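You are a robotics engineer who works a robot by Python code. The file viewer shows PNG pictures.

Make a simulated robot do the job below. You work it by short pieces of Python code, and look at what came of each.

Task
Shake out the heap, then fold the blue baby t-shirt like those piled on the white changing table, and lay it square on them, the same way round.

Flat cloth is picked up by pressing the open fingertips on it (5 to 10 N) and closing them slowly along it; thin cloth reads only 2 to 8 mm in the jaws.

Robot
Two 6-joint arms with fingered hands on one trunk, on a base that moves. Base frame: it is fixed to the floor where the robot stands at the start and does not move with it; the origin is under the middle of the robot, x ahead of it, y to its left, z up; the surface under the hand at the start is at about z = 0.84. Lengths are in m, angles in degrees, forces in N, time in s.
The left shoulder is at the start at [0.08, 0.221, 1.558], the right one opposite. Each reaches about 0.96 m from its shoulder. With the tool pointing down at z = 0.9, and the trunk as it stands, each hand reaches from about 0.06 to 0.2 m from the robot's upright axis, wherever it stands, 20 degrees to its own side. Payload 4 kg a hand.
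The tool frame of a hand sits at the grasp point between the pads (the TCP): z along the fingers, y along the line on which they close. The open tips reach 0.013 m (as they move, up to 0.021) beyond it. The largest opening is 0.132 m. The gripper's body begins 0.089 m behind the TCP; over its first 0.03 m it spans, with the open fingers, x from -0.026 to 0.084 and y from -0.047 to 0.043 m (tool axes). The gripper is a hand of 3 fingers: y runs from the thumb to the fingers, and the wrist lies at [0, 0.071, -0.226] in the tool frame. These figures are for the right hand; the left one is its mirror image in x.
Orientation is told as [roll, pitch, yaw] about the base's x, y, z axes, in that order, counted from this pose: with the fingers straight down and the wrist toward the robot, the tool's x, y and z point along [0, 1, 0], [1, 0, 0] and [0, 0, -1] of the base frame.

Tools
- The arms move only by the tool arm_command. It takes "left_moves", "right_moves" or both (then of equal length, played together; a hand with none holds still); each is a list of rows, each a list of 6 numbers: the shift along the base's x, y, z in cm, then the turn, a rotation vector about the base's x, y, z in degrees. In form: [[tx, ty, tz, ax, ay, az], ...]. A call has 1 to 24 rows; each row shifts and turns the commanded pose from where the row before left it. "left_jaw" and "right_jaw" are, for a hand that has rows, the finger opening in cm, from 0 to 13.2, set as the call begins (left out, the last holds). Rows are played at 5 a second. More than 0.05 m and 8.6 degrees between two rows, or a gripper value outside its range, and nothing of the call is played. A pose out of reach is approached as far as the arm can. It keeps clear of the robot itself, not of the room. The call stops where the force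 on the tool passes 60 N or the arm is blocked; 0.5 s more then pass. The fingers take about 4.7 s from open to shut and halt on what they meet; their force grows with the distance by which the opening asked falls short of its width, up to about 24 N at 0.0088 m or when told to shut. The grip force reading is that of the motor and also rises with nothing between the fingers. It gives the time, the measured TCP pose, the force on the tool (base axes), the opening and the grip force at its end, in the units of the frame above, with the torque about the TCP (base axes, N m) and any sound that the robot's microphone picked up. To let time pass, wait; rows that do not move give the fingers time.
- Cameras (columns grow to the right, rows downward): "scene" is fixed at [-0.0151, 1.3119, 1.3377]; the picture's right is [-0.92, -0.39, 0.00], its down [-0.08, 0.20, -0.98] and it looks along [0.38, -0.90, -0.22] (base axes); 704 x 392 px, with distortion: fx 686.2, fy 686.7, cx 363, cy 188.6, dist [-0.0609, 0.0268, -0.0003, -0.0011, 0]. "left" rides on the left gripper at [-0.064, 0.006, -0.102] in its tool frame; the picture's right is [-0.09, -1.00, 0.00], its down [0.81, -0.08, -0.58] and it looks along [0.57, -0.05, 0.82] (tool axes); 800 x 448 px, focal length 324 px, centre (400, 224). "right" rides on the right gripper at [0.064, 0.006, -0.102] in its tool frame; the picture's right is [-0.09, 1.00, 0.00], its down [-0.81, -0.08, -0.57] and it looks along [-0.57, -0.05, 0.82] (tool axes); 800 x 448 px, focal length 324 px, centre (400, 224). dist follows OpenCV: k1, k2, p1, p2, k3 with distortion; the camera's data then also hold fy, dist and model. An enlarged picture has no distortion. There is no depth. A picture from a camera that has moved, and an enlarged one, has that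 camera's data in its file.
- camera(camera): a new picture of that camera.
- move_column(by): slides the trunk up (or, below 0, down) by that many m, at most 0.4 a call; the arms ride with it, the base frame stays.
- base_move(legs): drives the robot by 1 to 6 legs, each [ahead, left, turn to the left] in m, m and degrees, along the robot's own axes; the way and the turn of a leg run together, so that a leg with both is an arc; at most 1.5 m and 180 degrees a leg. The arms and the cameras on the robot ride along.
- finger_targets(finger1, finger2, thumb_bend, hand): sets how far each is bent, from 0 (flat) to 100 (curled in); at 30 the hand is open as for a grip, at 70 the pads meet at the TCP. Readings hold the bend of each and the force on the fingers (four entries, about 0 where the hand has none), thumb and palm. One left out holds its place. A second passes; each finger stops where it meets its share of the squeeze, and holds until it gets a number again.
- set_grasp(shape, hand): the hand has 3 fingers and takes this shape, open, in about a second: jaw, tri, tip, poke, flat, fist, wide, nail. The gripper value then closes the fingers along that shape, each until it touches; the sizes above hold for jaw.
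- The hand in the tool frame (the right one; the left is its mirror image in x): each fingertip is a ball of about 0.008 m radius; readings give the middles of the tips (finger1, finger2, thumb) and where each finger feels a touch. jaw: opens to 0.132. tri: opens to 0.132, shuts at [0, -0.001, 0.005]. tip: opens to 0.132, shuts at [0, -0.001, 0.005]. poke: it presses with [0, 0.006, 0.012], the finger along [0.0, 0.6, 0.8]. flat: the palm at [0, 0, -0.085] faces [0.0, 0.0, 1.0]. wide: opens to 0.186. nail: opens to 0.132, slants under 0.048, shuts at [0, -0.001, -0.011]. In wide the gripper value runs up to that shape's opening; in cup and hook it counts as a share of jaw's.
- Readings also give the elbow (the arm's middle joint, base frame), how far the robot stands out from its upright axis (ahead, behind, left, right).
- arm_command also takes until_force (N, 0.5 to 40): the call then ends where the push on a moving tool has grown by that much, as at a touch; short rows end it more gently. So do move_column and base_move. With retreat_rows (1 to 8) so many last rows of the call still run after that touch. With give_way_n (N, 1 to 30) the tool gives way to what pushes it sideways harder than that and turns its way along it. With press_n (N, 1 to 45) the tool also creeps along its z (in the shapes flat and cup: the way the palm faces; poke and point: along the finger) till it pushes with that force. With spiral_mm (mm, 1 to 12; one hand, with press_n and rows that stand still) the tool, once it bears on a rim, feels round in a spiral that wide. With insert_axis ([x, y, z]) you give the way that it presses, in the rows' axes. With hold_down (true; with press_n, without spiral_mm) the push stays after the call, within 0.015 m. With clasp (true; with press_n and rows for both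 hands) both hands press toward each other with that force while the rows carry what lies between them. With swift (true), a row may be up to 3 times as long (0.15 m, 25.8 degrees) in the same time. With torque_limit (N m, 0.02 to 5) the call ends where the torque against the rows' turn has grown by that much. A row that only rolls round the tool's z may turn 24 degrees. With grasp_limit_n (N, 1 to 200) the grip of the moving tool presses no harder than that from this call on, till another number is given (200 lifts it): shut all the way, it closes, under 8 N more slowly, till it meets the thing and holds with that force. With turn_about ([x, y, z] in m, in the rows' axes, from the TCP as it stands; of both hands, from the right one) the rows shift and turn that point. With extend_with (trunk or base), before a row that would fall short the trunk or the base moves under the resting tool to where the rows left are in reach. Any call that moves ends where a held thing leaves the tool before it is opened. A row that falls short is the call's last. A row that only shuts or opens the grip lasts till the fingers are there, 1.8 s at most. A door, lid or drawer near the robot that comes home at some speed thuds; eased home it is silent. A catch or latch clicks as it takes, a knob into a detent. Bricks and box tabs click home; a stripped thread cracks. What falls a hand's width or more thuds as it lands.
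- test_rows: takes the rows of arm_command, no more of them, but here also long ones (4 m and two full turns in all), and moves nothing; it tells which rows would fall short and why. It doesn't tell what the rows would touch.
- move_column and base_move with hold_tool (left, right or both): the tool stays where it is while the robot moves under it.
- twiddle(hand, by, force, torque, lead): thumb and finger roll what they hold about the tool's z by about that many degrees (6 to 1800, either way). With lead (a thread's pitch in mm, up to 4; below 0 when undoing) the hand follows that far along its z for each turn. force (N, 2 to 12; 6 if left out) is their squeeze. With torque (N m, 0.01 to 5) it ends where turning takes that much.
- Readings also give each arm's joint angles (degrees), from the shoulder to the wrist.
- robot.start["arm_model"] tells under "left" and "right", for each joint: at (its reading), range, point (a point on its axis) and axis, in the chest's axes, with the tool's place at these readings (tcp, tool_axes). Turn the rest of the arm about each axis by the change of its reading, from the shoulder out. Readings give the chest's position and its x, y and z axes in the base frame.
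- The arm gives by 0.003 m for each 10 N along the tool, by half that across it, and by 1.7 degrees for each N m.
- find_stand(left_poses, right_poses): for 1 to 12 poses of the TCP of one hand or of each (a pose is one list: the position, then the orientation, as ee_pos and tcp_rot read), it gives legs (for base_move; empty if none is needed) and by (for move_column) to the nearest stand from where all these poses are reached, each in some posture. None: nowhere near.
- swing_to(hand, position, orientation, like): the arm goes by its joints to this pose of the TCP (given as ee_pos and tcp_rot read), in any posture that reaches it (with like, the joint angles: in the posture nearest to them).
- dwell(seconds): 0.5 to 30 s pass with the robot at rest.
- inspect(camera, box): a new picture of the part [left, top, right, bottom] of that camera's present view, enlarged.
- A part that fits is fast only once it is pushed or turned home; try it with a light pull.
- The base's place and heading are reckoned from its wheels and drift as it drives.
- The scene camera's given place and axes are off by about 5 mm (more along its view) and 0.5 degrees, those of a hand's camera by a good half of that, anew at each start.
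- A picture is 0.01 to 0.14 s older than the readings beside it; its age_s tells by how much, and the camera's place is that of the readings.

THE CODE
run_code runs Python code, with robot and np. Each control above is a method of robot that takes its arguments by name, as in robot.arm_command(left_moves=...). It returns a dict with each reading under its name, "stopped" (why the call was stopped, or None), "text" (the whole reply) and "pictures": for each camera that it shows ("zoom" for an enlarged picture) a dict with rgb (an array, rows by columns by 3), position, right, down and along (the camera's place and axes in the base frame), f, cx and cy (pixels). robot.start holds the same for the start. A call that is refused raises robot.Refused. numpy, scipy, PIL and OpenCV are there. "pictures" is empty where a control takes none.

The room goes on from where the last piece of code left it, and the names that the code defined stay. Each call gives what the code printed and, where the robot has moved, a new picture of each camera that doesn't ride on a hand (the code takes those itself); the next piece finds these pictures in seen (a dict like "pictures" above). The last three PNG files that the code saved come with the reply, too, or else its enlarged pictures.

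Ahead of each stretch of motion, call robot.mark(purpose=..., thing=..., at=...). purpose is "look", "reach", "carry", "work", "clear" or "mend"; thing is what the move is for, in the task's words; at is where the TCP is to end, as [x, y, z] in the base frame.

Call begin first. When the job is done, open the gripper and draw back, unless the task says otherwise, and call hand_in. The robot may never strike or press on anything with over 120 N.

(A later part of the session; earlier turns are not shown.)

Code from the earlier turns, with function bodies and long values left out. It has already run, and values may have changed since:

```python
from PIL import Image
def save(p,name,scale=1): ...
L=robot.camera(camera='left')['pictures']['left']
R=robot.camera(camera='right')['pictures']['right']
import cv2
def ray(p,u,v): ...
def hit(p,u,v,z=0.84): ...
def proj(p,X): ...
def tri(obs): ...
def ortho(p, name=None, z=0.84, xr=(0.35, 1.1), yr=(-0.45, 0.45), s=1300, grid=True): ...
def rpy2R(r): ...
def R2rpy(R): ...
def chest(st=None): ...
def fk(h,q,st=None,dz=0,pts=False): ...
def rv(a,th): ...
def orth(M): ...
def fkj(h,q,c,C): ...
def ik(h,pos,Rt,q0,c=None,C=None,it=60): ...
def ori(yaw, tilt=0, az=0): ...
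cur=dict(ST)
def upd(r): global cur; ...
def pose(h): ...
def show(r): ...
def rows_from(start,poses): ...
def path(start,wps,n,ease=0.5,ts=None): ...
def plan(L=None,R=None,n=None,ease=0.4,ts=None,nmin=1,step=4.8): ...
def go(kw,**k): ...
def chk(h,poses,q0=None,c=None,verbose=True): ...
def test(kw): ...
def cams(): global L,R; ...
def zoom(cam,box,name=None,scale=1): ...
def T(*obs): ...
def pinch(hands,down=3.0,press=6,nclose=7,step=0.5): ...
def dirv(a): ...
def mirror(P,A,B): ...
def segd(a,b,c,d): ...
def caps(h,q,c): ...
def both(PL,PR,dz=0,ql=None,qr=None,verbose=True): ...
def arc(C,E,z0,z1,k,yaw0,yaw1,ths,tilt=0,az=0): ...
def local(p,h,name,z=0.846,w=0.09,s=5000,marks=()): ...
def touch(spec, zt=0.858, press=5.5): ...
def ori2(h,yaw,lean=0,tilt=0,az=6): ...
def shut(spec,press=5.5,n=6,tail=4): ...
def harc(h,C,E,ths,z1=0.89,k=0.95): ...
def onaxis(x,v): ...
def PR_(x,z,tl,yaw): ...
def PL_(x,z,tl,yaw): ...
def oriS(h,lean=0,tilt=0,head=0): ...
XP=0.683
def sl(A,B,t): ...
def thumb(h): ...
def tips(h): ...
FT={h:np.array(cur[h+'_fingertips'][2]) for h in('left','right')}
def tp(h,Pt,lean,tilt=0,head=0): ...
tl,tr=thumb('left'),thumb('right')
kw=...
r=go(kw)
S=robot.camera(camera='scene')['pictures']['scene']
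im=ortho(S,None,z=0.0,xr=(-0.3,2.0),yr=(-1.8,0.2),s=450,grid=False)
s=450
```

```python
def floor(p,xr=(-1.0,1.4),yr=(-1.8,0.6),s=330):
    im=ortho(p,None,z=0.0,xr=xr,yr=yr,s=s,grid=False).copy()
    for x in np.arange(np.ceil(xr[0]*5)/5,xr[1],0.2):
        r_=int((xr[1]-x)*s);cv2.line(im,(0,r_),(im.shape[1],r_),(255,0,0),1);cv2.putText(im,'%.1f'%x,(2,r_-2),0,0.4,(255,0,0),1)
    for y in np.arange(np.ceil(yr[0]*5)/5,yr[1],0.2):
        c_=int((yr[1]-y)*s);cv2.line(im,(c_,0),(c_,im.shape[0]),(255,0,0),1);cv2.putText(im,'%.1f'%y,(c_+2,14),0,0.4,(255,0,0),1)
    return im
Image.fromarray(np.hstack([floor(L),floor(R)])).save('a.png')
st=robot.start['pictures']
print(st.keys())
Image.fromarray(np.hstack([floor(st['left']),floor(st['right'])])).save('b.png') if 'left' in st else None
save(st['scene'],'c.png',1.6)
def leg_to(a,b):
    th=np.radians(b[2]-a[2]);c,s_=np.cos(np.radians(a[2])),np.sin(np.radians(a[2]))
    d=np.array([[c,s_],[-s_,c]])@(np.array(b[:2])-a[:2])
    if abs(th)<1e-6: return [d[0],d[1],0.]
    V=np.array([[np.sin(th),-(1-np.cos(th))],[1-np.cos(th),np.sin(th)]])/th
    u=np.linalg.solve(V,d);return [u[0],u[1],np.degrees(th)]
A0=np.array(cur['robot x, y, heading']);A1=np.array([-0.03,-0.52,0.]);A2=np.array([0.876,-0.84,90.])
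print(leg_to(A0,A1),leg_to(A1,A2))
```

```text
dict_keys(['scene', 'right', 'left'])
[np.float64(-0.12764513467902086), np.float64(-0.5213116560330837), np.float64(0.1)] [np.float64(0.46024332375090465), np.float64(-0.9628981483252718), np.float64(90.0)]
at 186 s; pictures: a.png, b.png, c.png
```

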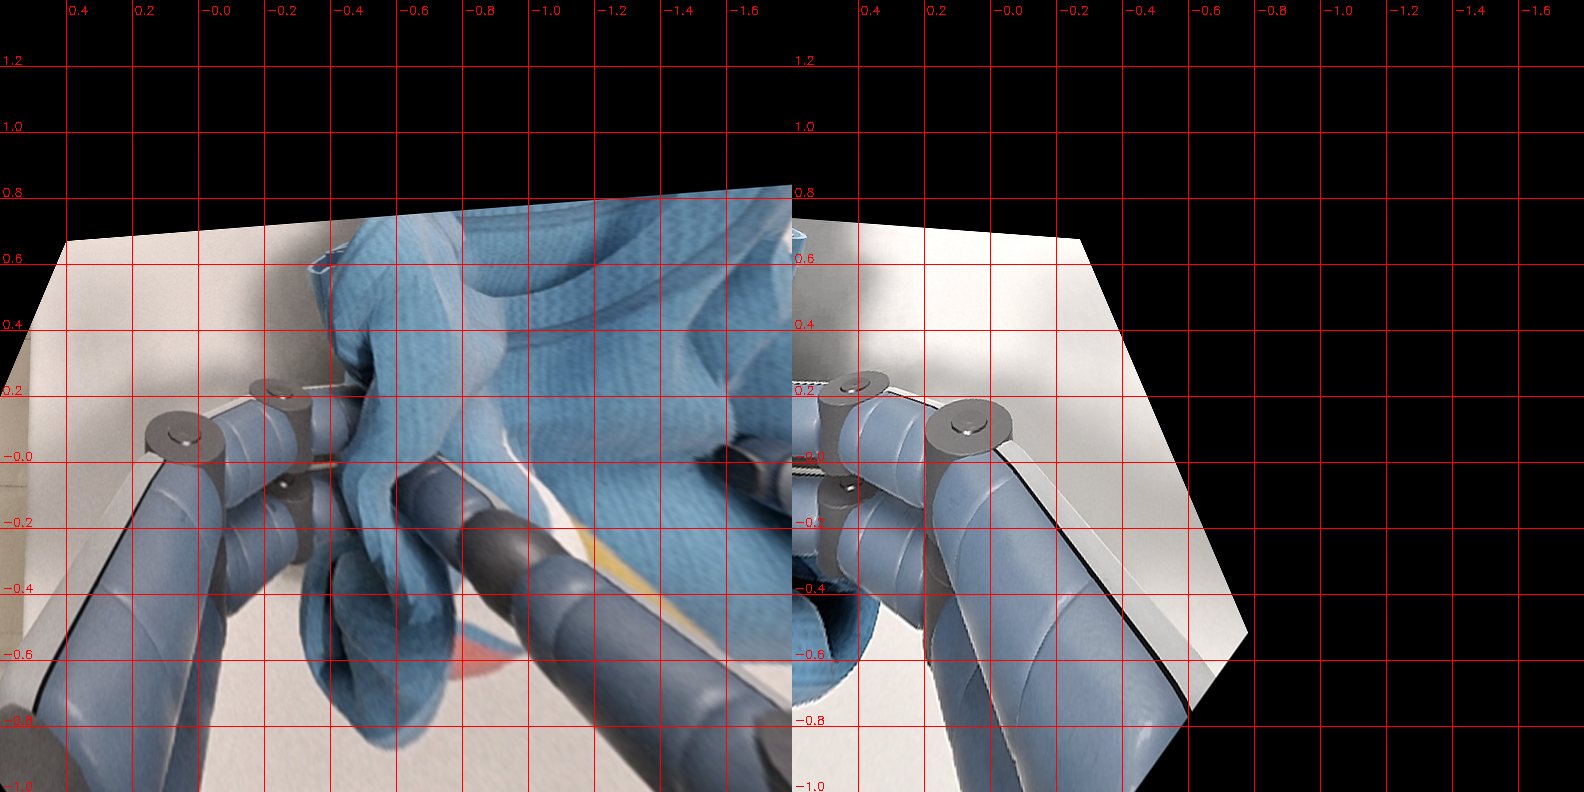

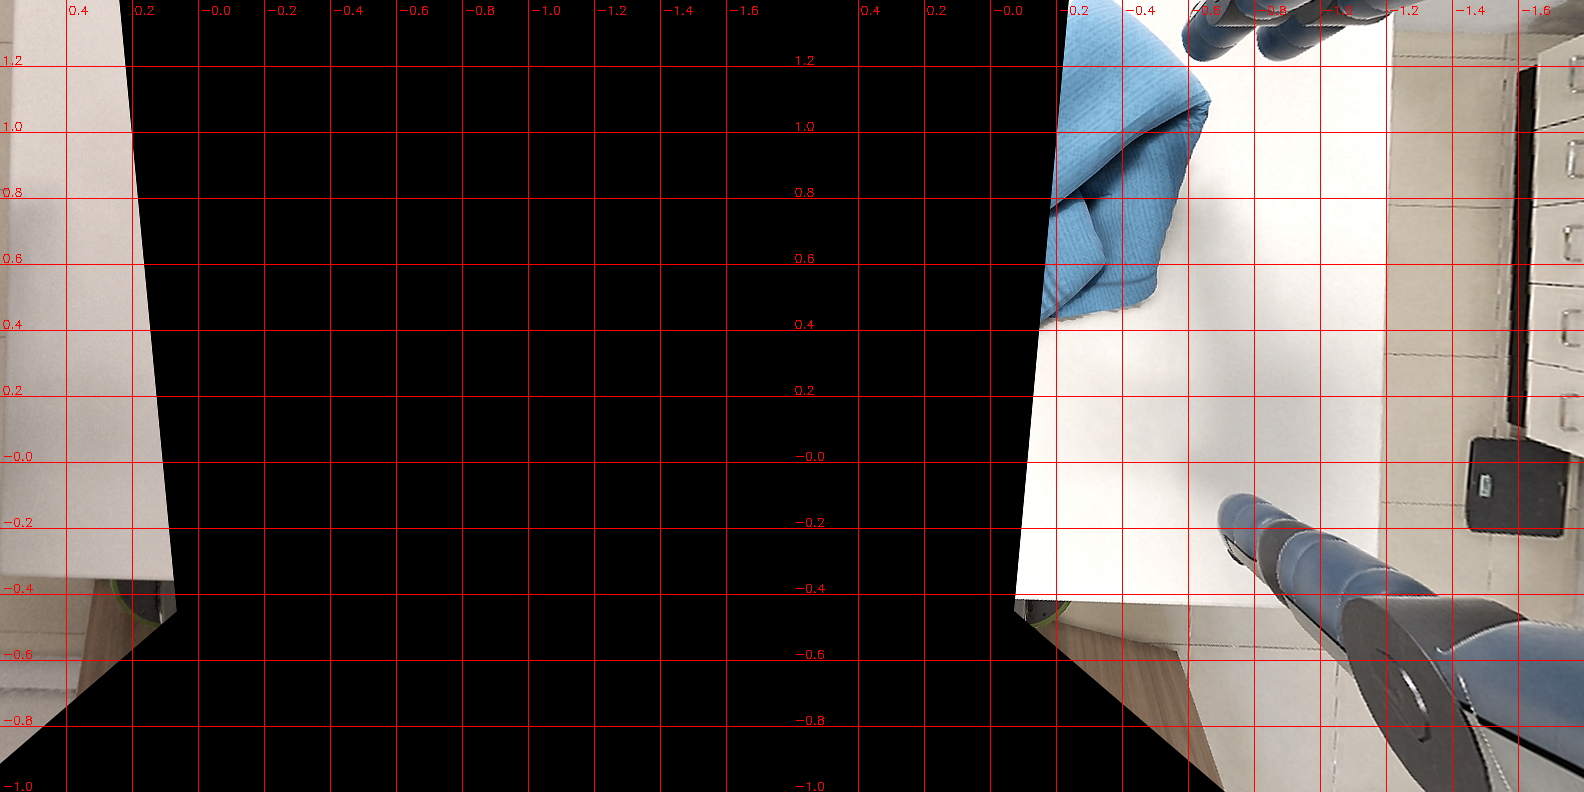

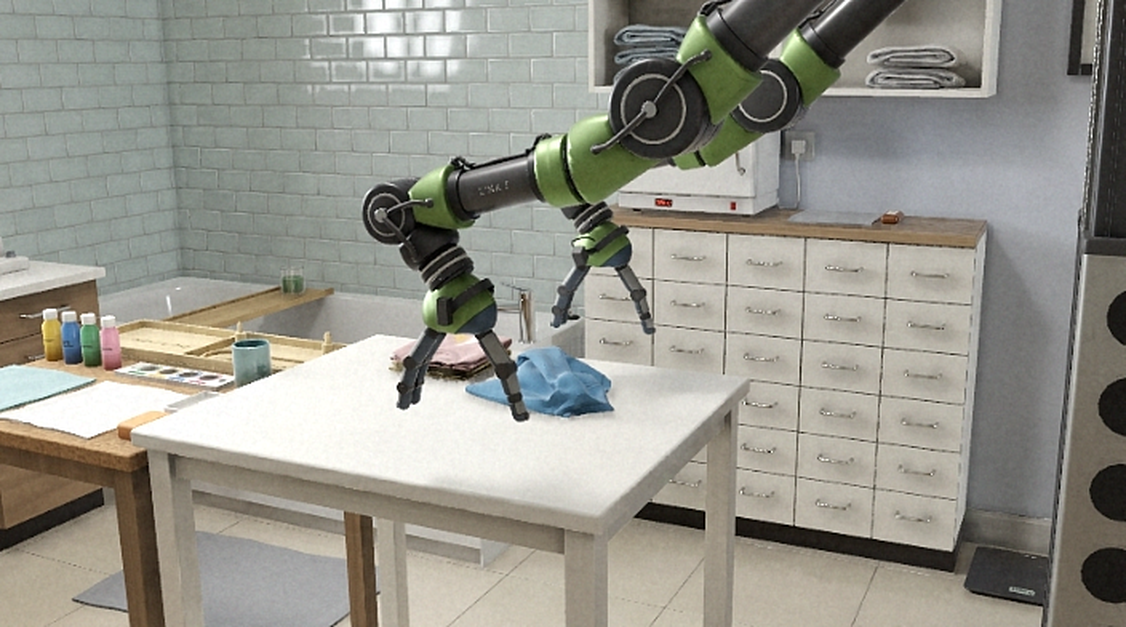

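```python
Z=zoom('left',[340,290,640,448],'a.png',1.4)
for uv in((740,540),(720,600),(700,520),(600,600),(660,560),(950,520)):
    d=ray(L,uv[0]/1.5,uv[1]/1.5);print(uv,np.round(d/np.linalg.norm(d),3))
print(L['position'])
save(st['right'],'b.png',1.5)
```

```text
(740, 540) [-0.79  -0.56  -0.249]
(720, 600) [-0.851 -0.484 -0.203]
(700, 520) [-0.791 -0.524 -0.317]
(600, 600) [-0.892 -0.314 -0.325]
(660, 560) [-0.845 -0.434 -0.313]
(950, 520) [-0.629 -0.775 -0.052]
[0.746 0.185 0.985]
at 186 s; pictures: a.png, b.png
```

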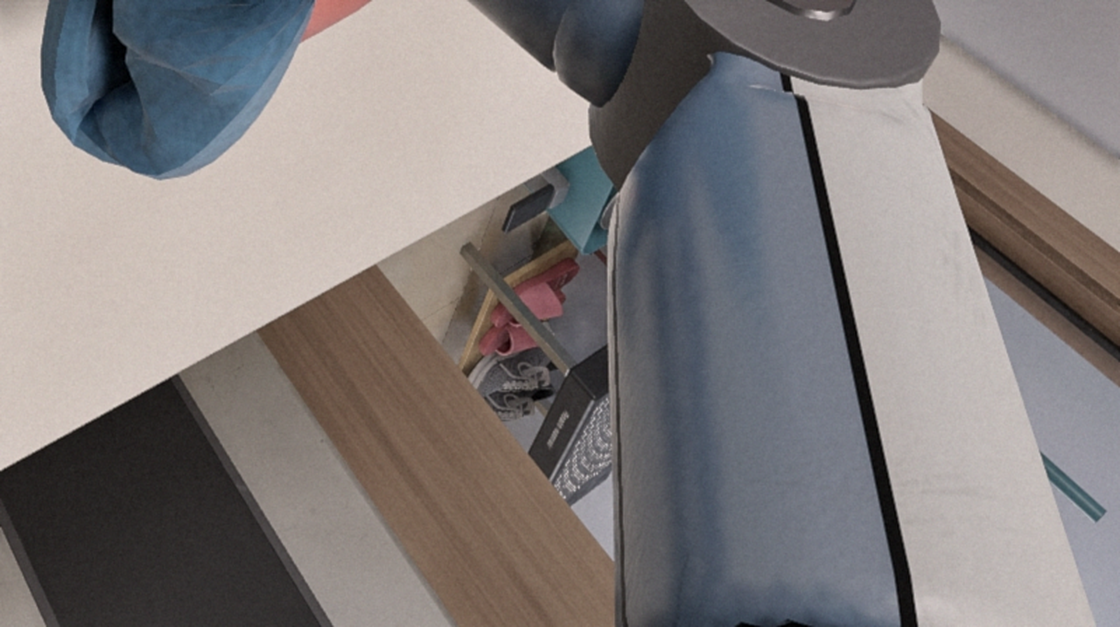

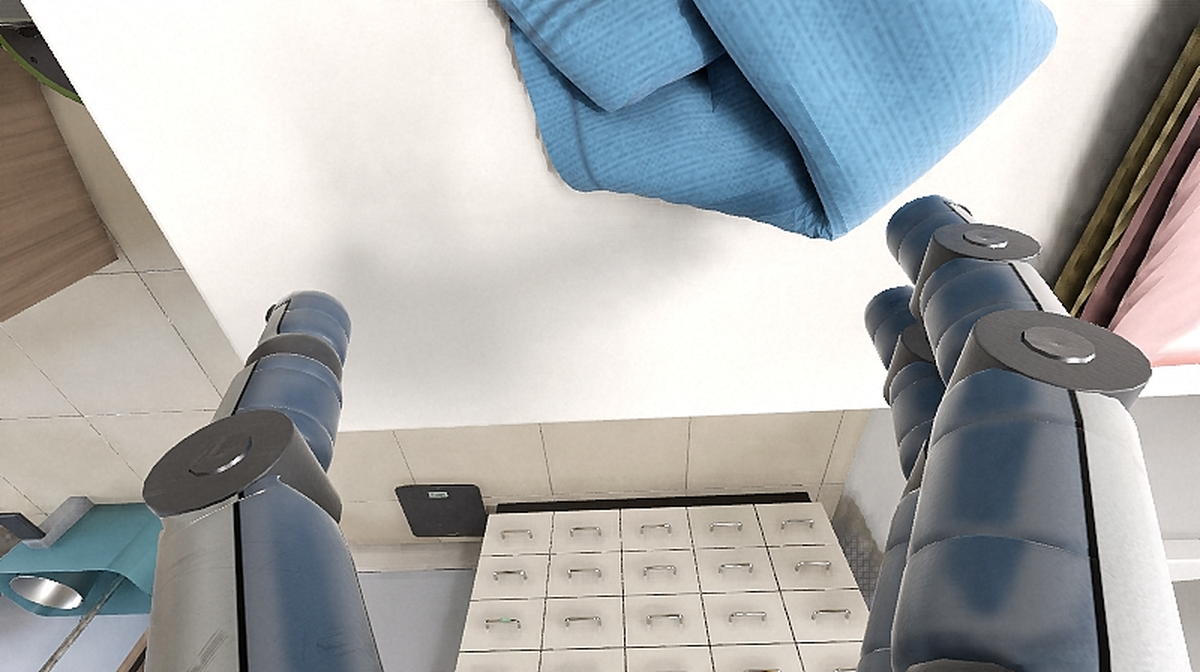

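```python
FT={h:np.array(cur[h+'_fingertips'][2]) for h in('left','right')}
tl,tr=thumb('left'),thumb('right')
kw=plan(L=[tp('left',(0.683,0.095,0.945),33),tp('left',(0.683,0.051,0.975),33)],R=[tp('right',(0.683,-0.004,0.945),33),tp('right',(0.683,-0.050,0.975),33)],n=6)
robot.mark(purpose='carry',thing='folded blue t-shirt to the pile',at=[0.82,-0.255,0.975])
r=go(kw)
print(thumb('left'),thumb('right'))
A0=np.array(cur['robot x, y, heading']);A1=np.array([-0.02,-0.51,0.]);A2=np.array([0.876,-0.84,90.])
legs=[[float(v) for v in leg_to(A0,A1)],[float(v) for v in leg_to(A1,A2)]]
print(legs)
r=show(robot.base_move(legs=legs))
print(r['robot x, y, heading'],r['chest position'],r['chest axes'])
print(thumb('left'),thumb('right'))
cams()
save(L,'a.png',1.5);save(R,'b.png',1.5)
Z=zoom('scene',[215,160,365,260],'c.png',1.5)
```

```text
t 187.7 stopped None
left [0.683 0.059 0.973] [0.2, 32.9, 90.3] F [0.2, 1.3, 0.7] gap 0.0 grip 24.2 ff [0.0, 0.0, 0.1, 0.1, 0.0, 0.1] q [2.3, 18.7, 0.0, 79.3, 73.3, -94.4, 97.0]
right [ 0.683 -0.069  0.966] [0.0, 33.1, -90.0] F [0.7, -0.6, 0.1] gap 0.0099 grip 24.1 ff [0.0, 0.0, 0.0, 0.0, 0.0, 0.0] q [3.4, 18.8, 0.0, 77.8, 73.5, -95.2, 95.2]
[0.684 0.05  0.975] [ 0.683 -0.05   0.975]
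[[-0.11765386386375945, -0.5113029319253024, 0.1], [0.44453536048295567, -0.9628981483252718, 90.0]]
t 196.3 stopped None
left [ 0.832 -0.252  0.974] [-0.3, 33.0, -179.3] F [-0.6, 0.4, 0.9] gap 0.0 grip 23.7 ff [0.0, 0.0, 0.1, 0.1, 0.1, 0.0] q [2.3, 18.8, 0.0, 79.2, 73.5, -94.7, 96.5]
right [ 0.959 -0.249  0.966] [0.0, 33.0, 1.2] F [1.3, 0.6, 0.5] gap 0.0094 grip 23.9 ff [0.0, 0.0, 0.0, 0.0, 0.0, 0.1] q [3.4, 18.8, 0.0, 77.9, 73.5, -95.2, 95.3]
[0.9051, -0.8349, 90.9] [0.9024, -0.8292, 1.4589] [[-0.0209, 0.9998, -0.0025], [-0.9998, -0.0209, -0.0007], [-0.0007, 0.0025, 1.0]]
[ 0.839 -0.251  0.976] [ 0.942 -0.25   0.974]
at 199 s; pictures: scene, a.png, b.png, c.png
```

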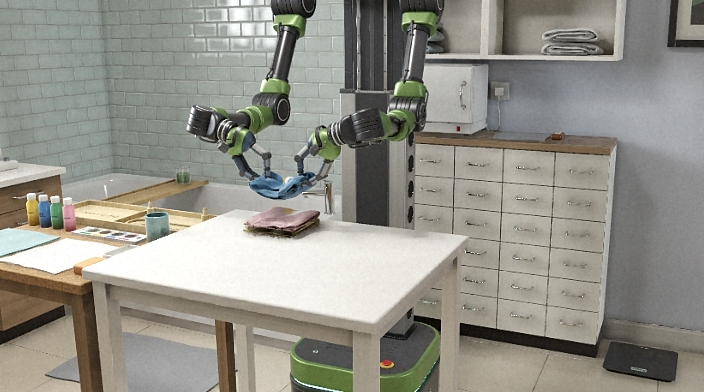

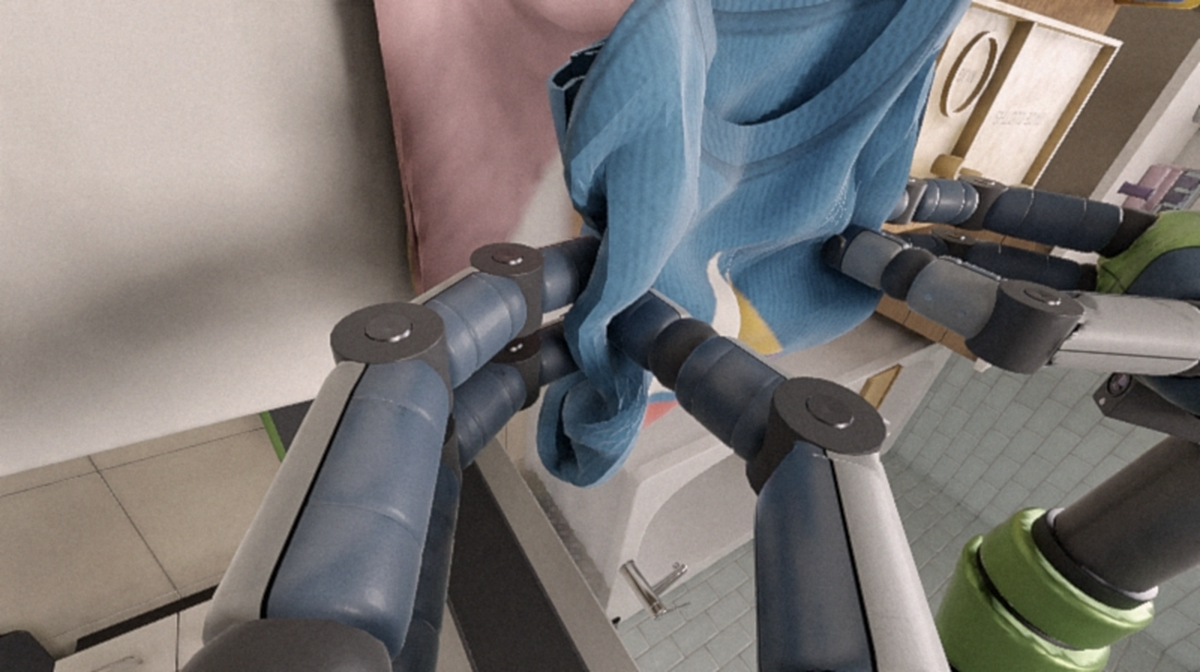

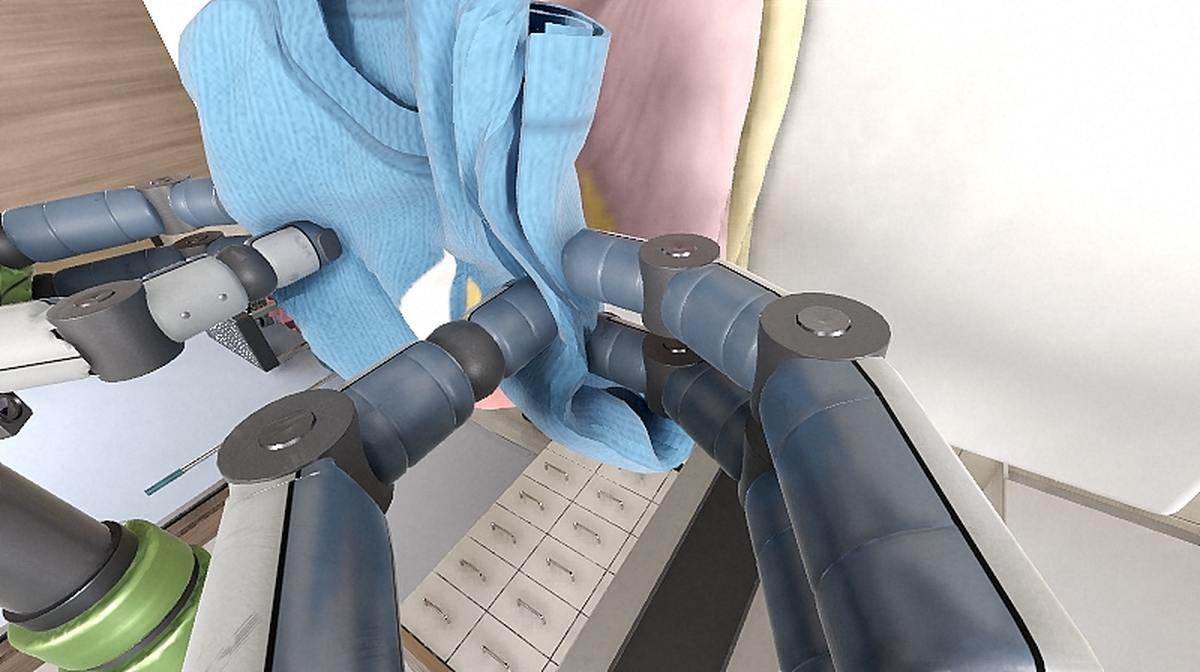

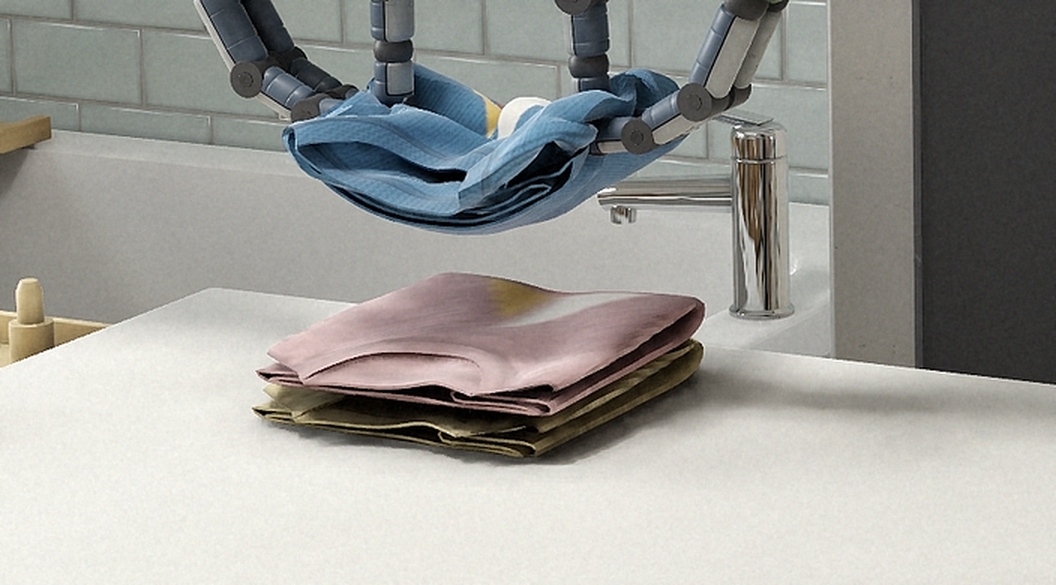

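```python
kwo=dict(xr=(0.70,1.15),yr=(-0.42,-0.10),s=2200)
a=ortho(L,None,z=0.865,**kwo);b=ortho(R,None,z=0.865,**kwo)
Image.fromarray(np.hstack([a,b])).save('a.png')
a=ortho(L,None,z=0.84,**kwo);b=ortho(R,None,z=0.84,**kwo)
Image.fromarray(np.hstack([a,b])).save('b.png')
S=robot.camera(camera='scene')['pictures']['scene']
Z=zoom('scene',[225,150,345,250],None)
im=Z['rgb'].copy()
for h in('left','right'):
    for t_ in tips(h):
        u=proj(Z,t_);cv2.circle(im,(int(u[0]),int(u[1])),12,(255,255,0),1)
Image.fromarray(im).resize((1408,780)).save('c.png')
print(L['position'],R['position'])
# table edge from the left camera
for uv in((5,472),(130,442),(262,412),(330,396)): print(np.round(hit(L,uv[0]/1.5,uv[1]/1.5,0.84),3))
for uv in((950,446),(1005,462),(1170,510)): print(np.round(hit(R,uv[0]/1.5,uv[1]/1.5,0.84),3))
```

```text
[ 0.77  -0.188  1.056] [ 1.019 -0.183  1.048]
[ 0.662 -0.356  0.84 ]
[ 0.698 -0.358  0.84 ]
[ 0.744 -0.36   0.84 ]
[ 0.772 -0.362  0.84 ]
[ 1.06  -0.366  0.84 ]
[ 1.08  -0.365  0.84 ]
[ 1.131 -0.363  0.84 ]
at 203 s; pictures: a.png, b.png, c.png
```

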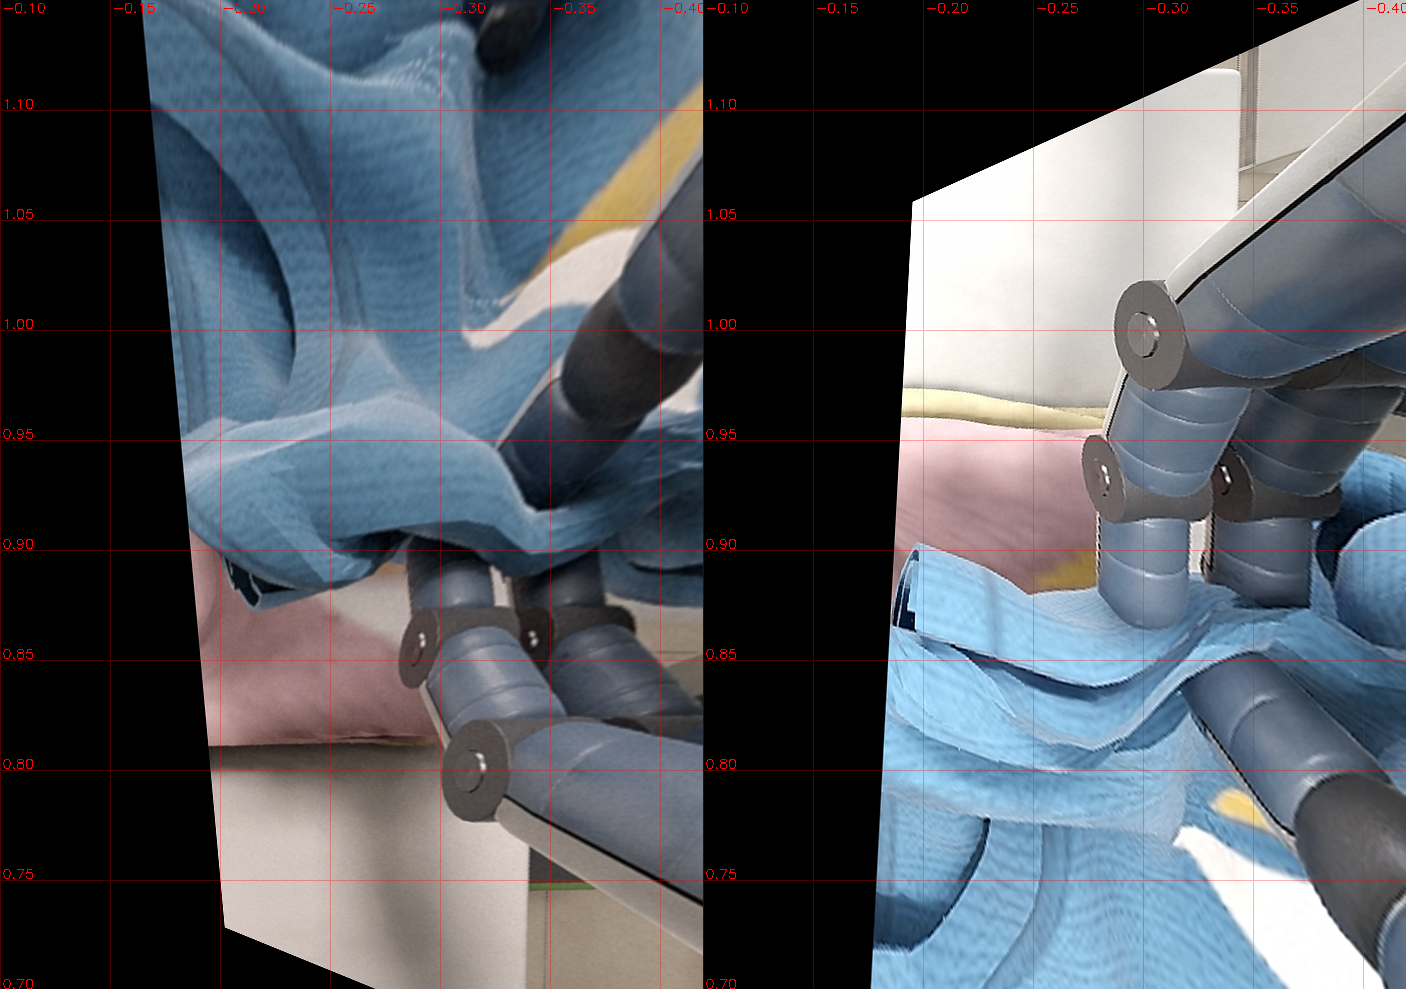

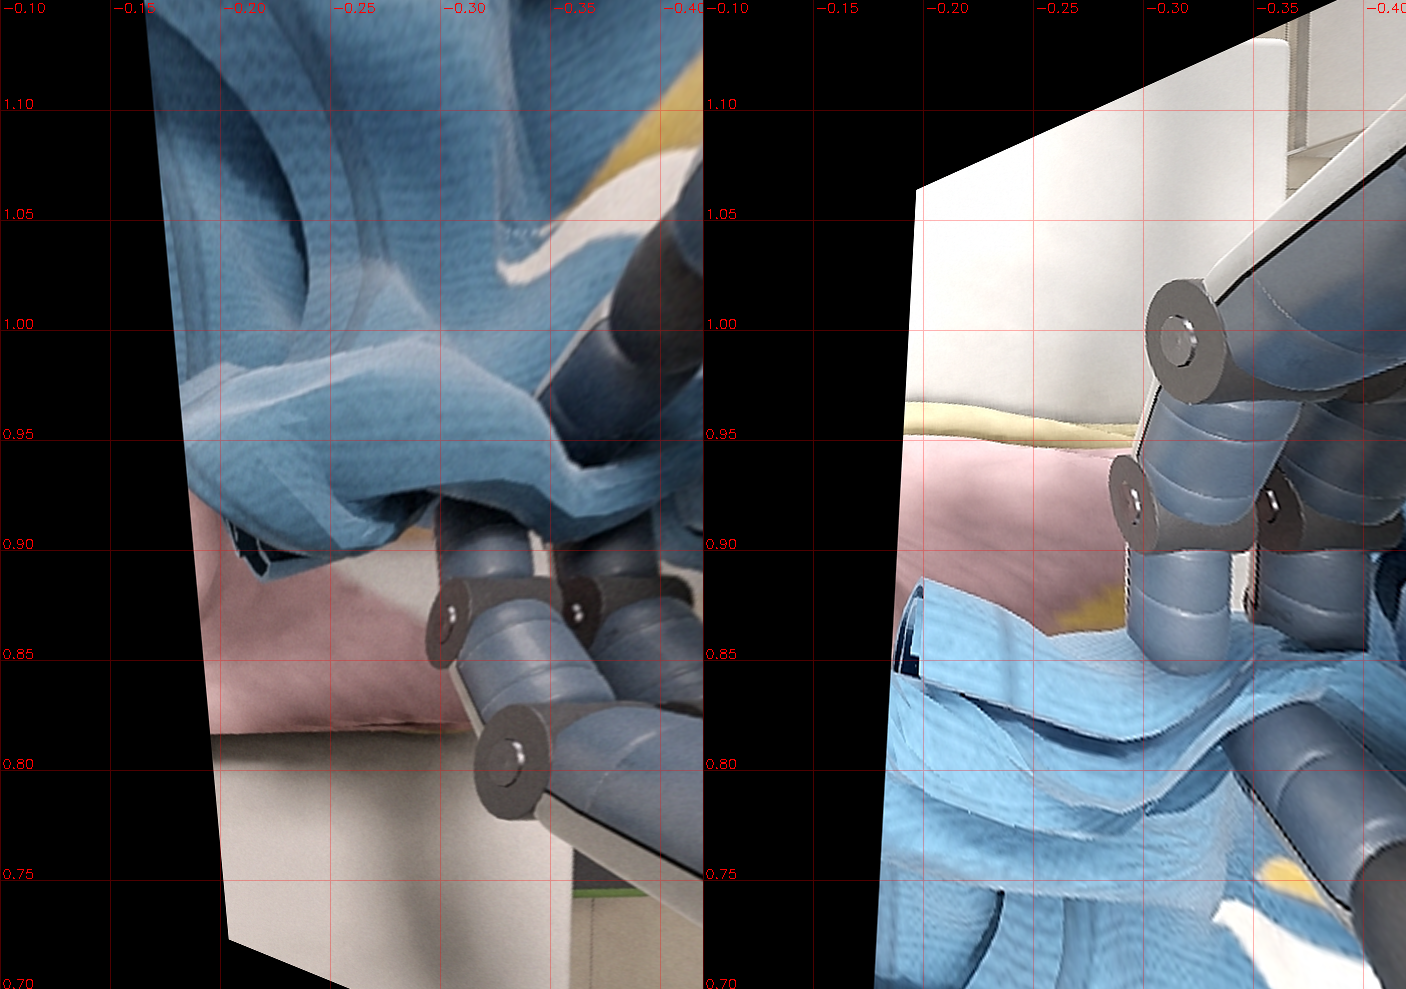

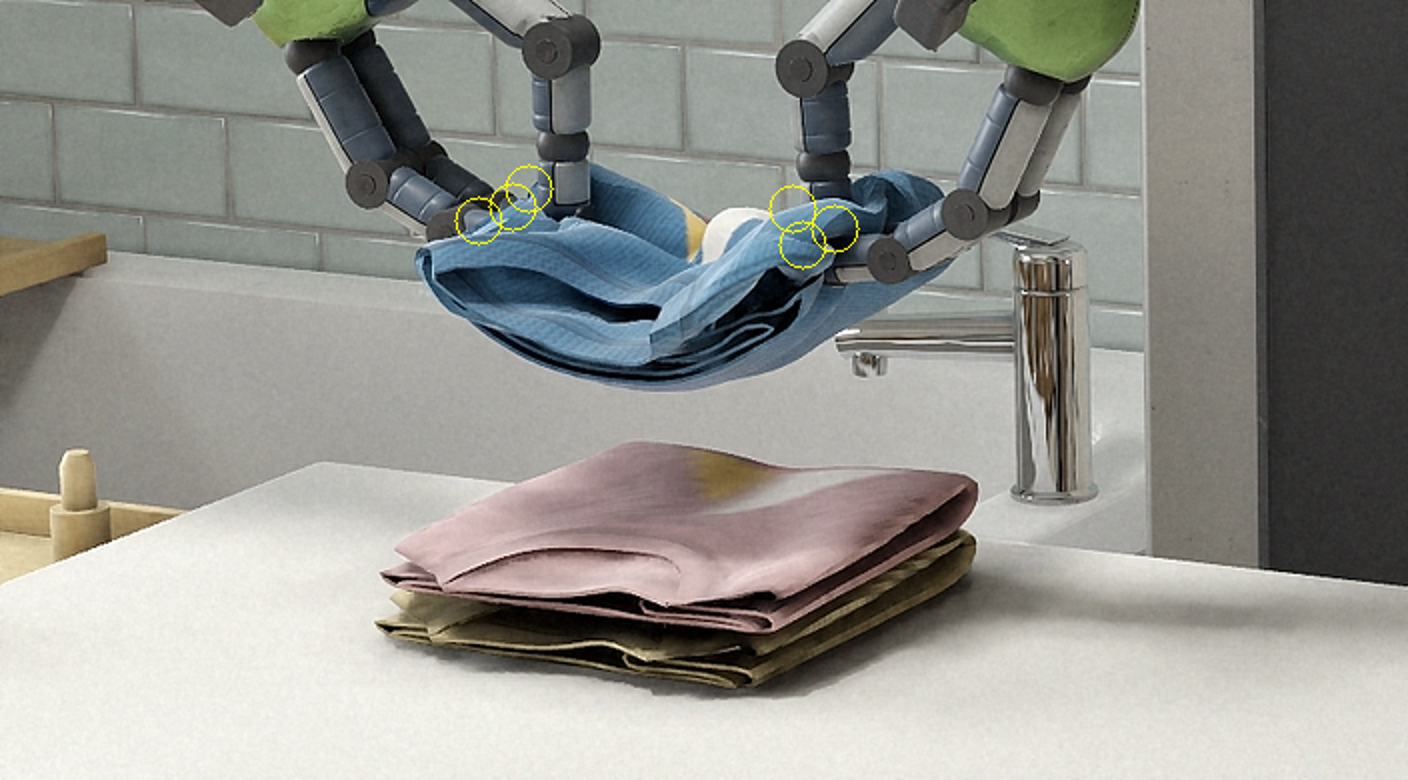

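```python
FT={h:np.array(cur[h+'_fingertips'][2]) for h in('left','right')}
HD=89.6
WL=[tp('left',(0.836,-0.228,0.958),33,0,HD),tp('left',(0.835,-0.2215,0.930),33,0,HD),tp('left',(0.834,-0.2215,0.903),33,0,HD)]
WR=[tp('right',(0.939,-0.228,0.958),33,0,HD),tp('right',(0.939,-0.2225,0.930),33,0,HD),tp('right',(0.940,-0.2225,0.903),33,0,HD)]
kw=plan(L=WL,R=WR,n=9)
print(np.round(kw['left_moves'],2));print(np.round(kw['right_moves'],2))
print(robot.test_rows(**kw)['text'])
print(tips('left'),tips('right'))
print(robot.test_rows(left_moves=[[0,30,0,0,0,0]])['text'])
print(robot.test_rows(left_moves=[[-30,0,0,0,0,0]])['text'])
```

```text
[[-0.1   0.69 -0.32 -0.06 -0.   -0.29]
 [-0.11  0.77 -0.5  -0.07 -0.   -0.37]
 [-0.1   0.67 -0.69 -0.09 -0.   -0.44]
 [-0.06  0.41 -0.91 -0.03 -0.   -0.16]
 [-0.04  0.3  -1.16  0.    0.    0.  ]
 [-0.04  0.09 -1.14  0.    0.    0.  ]
 [-0.04  0.   -1.01  0.    0.    0.  ]
 [-0.03  0.   -0.86  0.    0.    0.  ]
 [-0.03  0.   -0.67  0.    0.    0.  ]]
[[-0.1   0.67 -0.31  0.   -0.   -0.39]
 [-0.12  0.75 -0.49 -0.    0.   -0.5 ]
 [-0.07  0.61 -0.68  0.    0.   -0.59]
 [-0.    0.33 -0.92  0.   -0.   -0.13]
 [ 0.    0.23 -1.15  0.    0.    0.  ]
 [ 0.    0.06 -1.12  0.    0.    0.  ]
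 [ 0.02  0.   -0.98  0.    0.    0.  ]
 [ 0.04  0.   -0.84  0.    0.    0.  ]
 [ 0.04  0.   -0.65  0.    0.    0.  ]]
every row is in reach
left fingertips at the last pose, as now bent (base frame): [[0.825, -0.21, 0.894], [0.825, -0.234, 0.894], [0.835, -0.222, 0.903]]
right fingertips at the last pose, as now bent (base frame): [[0.954, -0.21, 0.893], [0.954, -0.234, 0.893], [0.94, -0.222, 0.903]]
[[ 0.83  -0.24   0.966]
 [ 0.83  -0.263  0.967]
 [ 0.839 -0.251  0.976]] [[ 0.955 -0.237  0.965]
 [ 0.956 -0.261  0.965]
 [ 0.942 -0.25   0.974]]
left hand would fall short: row 1 (row 1: the arm is stretched; short by 0.163 m and 0.0 degrees; no clear posture reaches the last pose from here; it does with the base 0.2 m ahead and 0.0 to the left and the trunk moved by -0.15; with extend_with the robot looks for a place from which the rows are in reach)
left fingertips at the last pose, as now bent (base frame): [[0.83, 0.06, 0.967], [0.831, 0.036, 0.966], [0.84, 0.048, 0.975]]
left hand would fall short: row 1 (row 1: joint 5 at its end (1 is at the shoulder); short by 0.073 m and 0.0 degrees; the last pose is in reach with the trunk moved by 0.05 m; with extend_with the robot looks for a place from which the rows are in reach)
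left fingertips at the last pose, as now bent (base frame): [[0.53, -0.24, 0.967], [0.531, -0.264, 0.966], [0.54, -0.252, 0.975]]
at 207 s; pictures: scene
```

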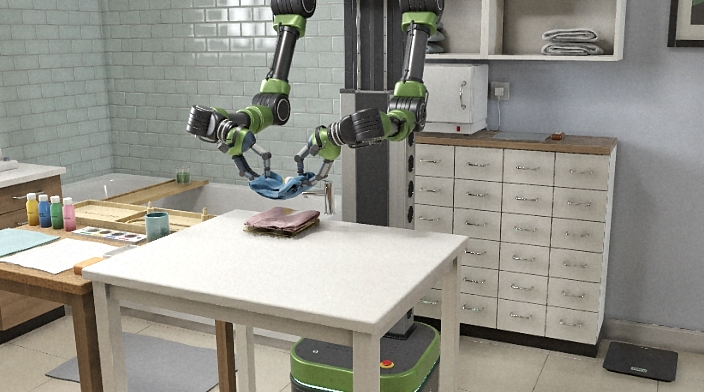

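```python
kw=plan(L=WL[:2],R=WR[:2],n=6)
robot.mark(purpose='carry',thing='folded blue t-shirt onto the pile',at=[0.827,-0.222,0.895])
r=go(kw)
print(thumb('left'),thumb('right'))
cams()
a=ortho(L,None,z=0.868,**kwo);b=ortho(R,None,z=0.868,**kwo)
Image.fromarray(np.hstack([a,b])).save('a.png')
Image.fromarray(np.vstack([L['rgb'],R['rgb']])).resize((1200,1344)).save('b.png')
Z=zoom('scene',[230,175,340,245],'c.png',1.8)
```

```text
t 209.1 stopped None
left [ 0.828 -0.222  0.928] [0.0, 33.0, 179.8] F [-0.7, 0.7, 1.4] gap 0.0 grip 24.0 ff [0.0, 0.1, 0.0, 0.0, 0.0, 0.0] q [2.6, 25.2, 0.0, 61.9, 72.8, -92.9, 85.8]
right [ 0.957 -0.222  0.921] [-0.3, 33.1, -0.6] F [1.1, 0.3, 1.4] gap 0.0094 grip 24.2 ff [0.0, 0.1, 0.0, 0.0, 0.0, 0.1] q [3.0, 23.3, 0.0, 63.8, 73.0, -90.5, 86.8]
[ 0.836 -0.221  0.93 ] [ 0.94  -0.222  0.93 ]
at 209 s; pictures: scene, a.png, b.png, c.png
```

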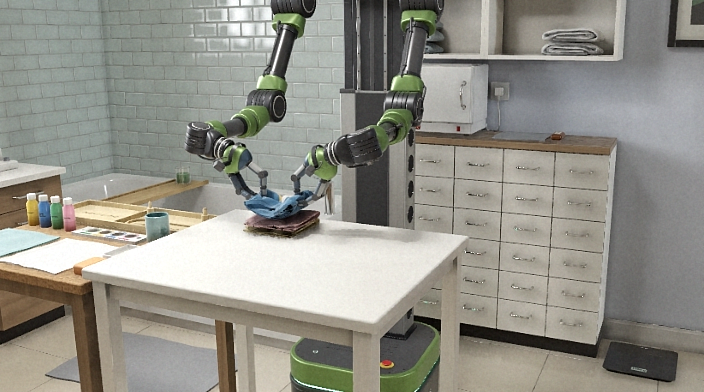

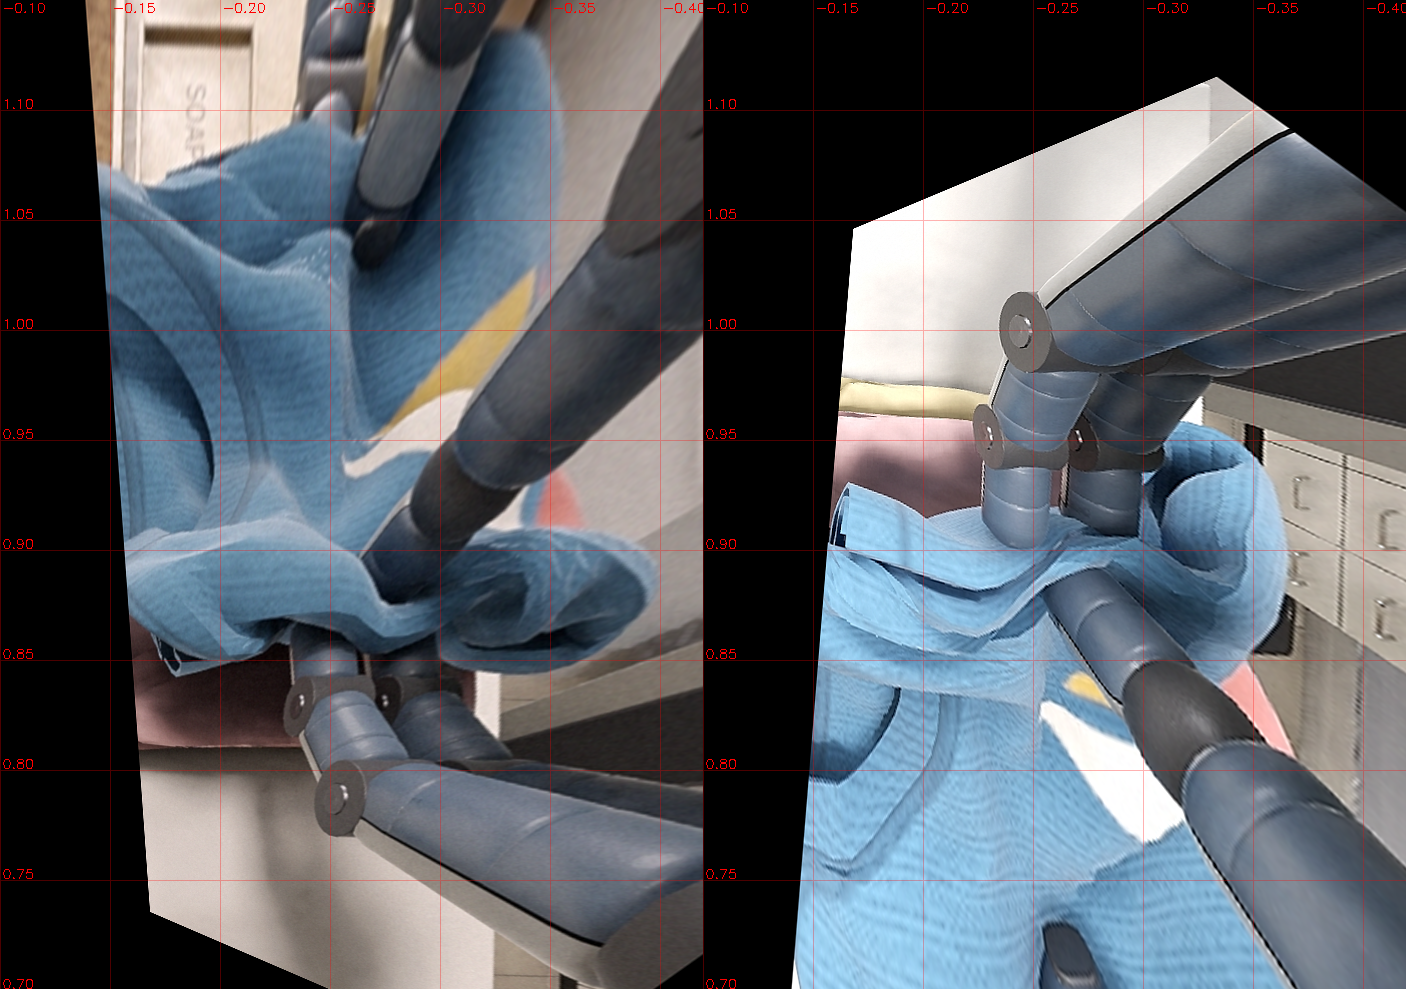

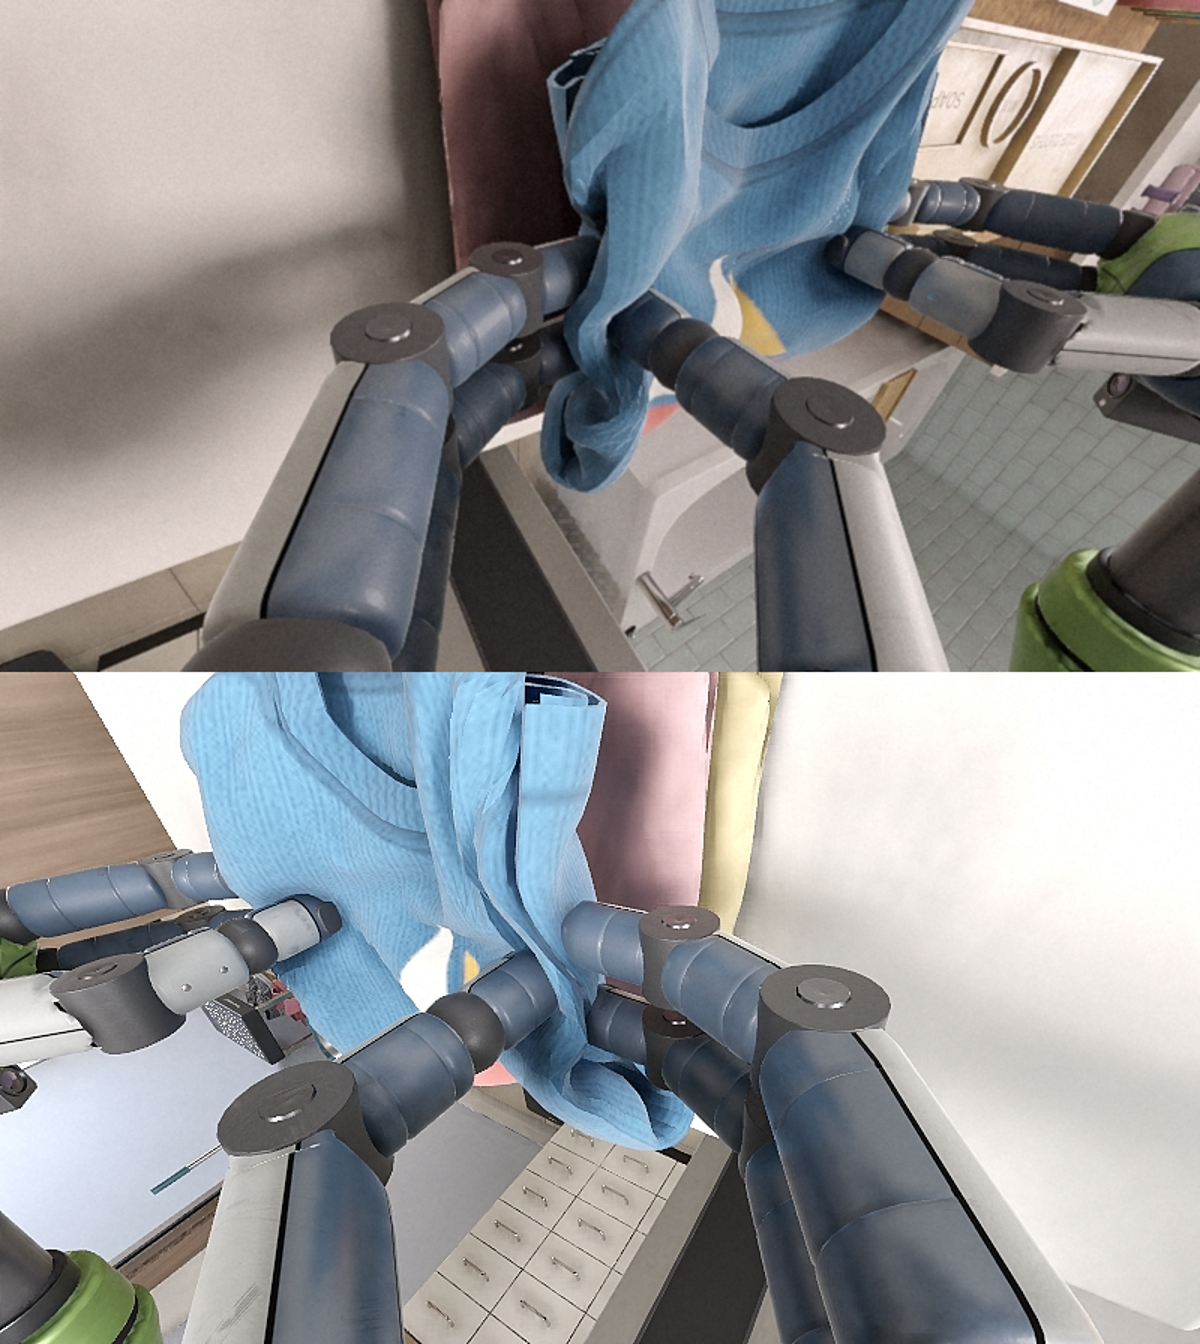

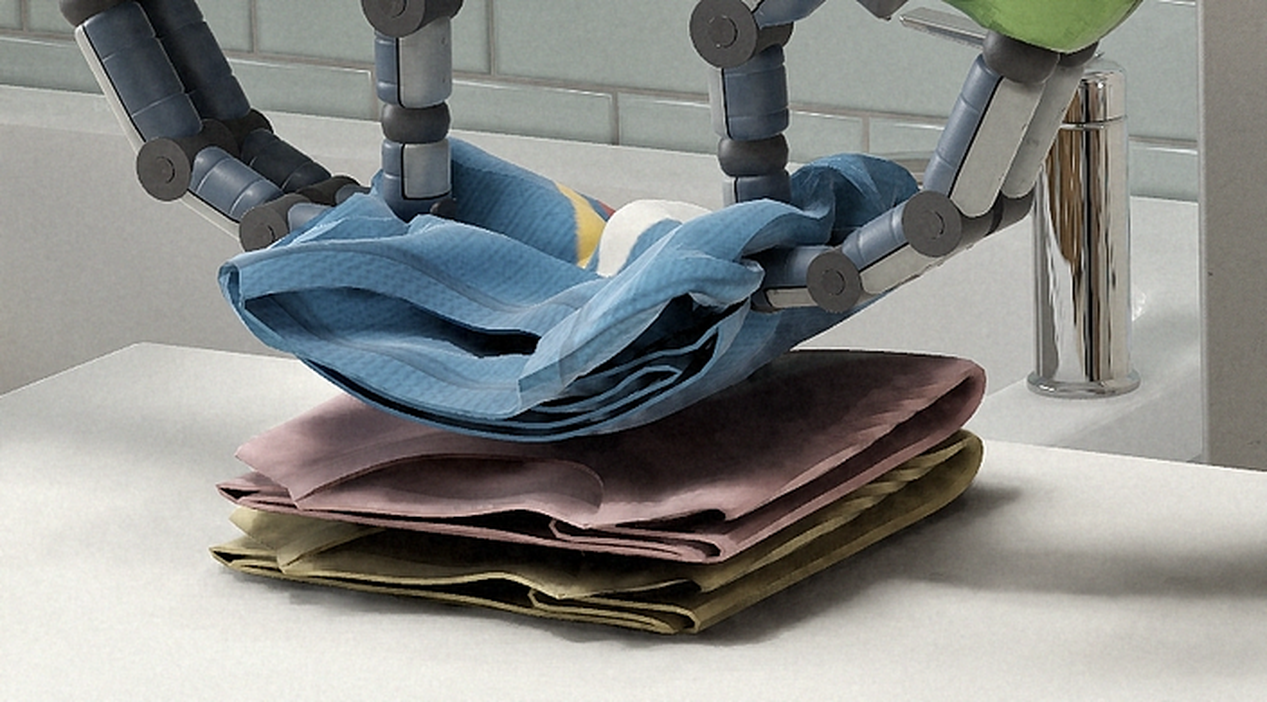

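```python
kw=plan(L=[tp('left',(0.8335,-0.2215,0.892),31,0,HD)],R=[tp('right',(0.9405,-0.2225,0.892),31,0,HD)],n=6)
r=go(kw,until_force=3.5)
print(tips('left'),tips('right'))
cams()
Image.fromarray(np.vstack([L['rgb'],R['rgb']])).resize((1200,1344)).save('b.png')
Z=zoom('scene',[230,175,340,245],'c.png',1.8)
```

```text
t 211.6 stopped stopped in row 6 (left hand): the force on the tool changed by as much as was asked; the commanded pose now lies on the row's line, as far along as the tool got
left [ 0.826 -0.221  0.897] [-0.3, 31.5, 179.4] F [-1.2, -0.2, 3.6] gap 0.0 grip 23.6 ff [0.1, 0.0, 0.0, 0.0, 0.0, 0.0] q [2.4, 26.5, 0.0, 55.4, 71.1, -91.1, 80.6]
right [ 0.958 -0.222  0.891] [0.1, 31.6, -0.4] F [1.8, 0.3, 2.6] gap 0.0092 grip 24.8 ff [0.0, 0.0, 0.1, 0.0, 0.0, 0.0] q [2.7, 24.0, 0.0, 58.3, 71.6, -88.5, 82.1]
[[ 0.825 -0.21   0.89 ]
 [ 0.825 -0.233  0.89 ]
 [ 0.833 -0.22   0.899]] [[ 0.954 -0.21   0.89 ]
 [ 0.954 -0.234  0.89 ]
 [ 0.941 -0.223  0.899]]
at 214 s; pictures: scene, b.png, c.png
```

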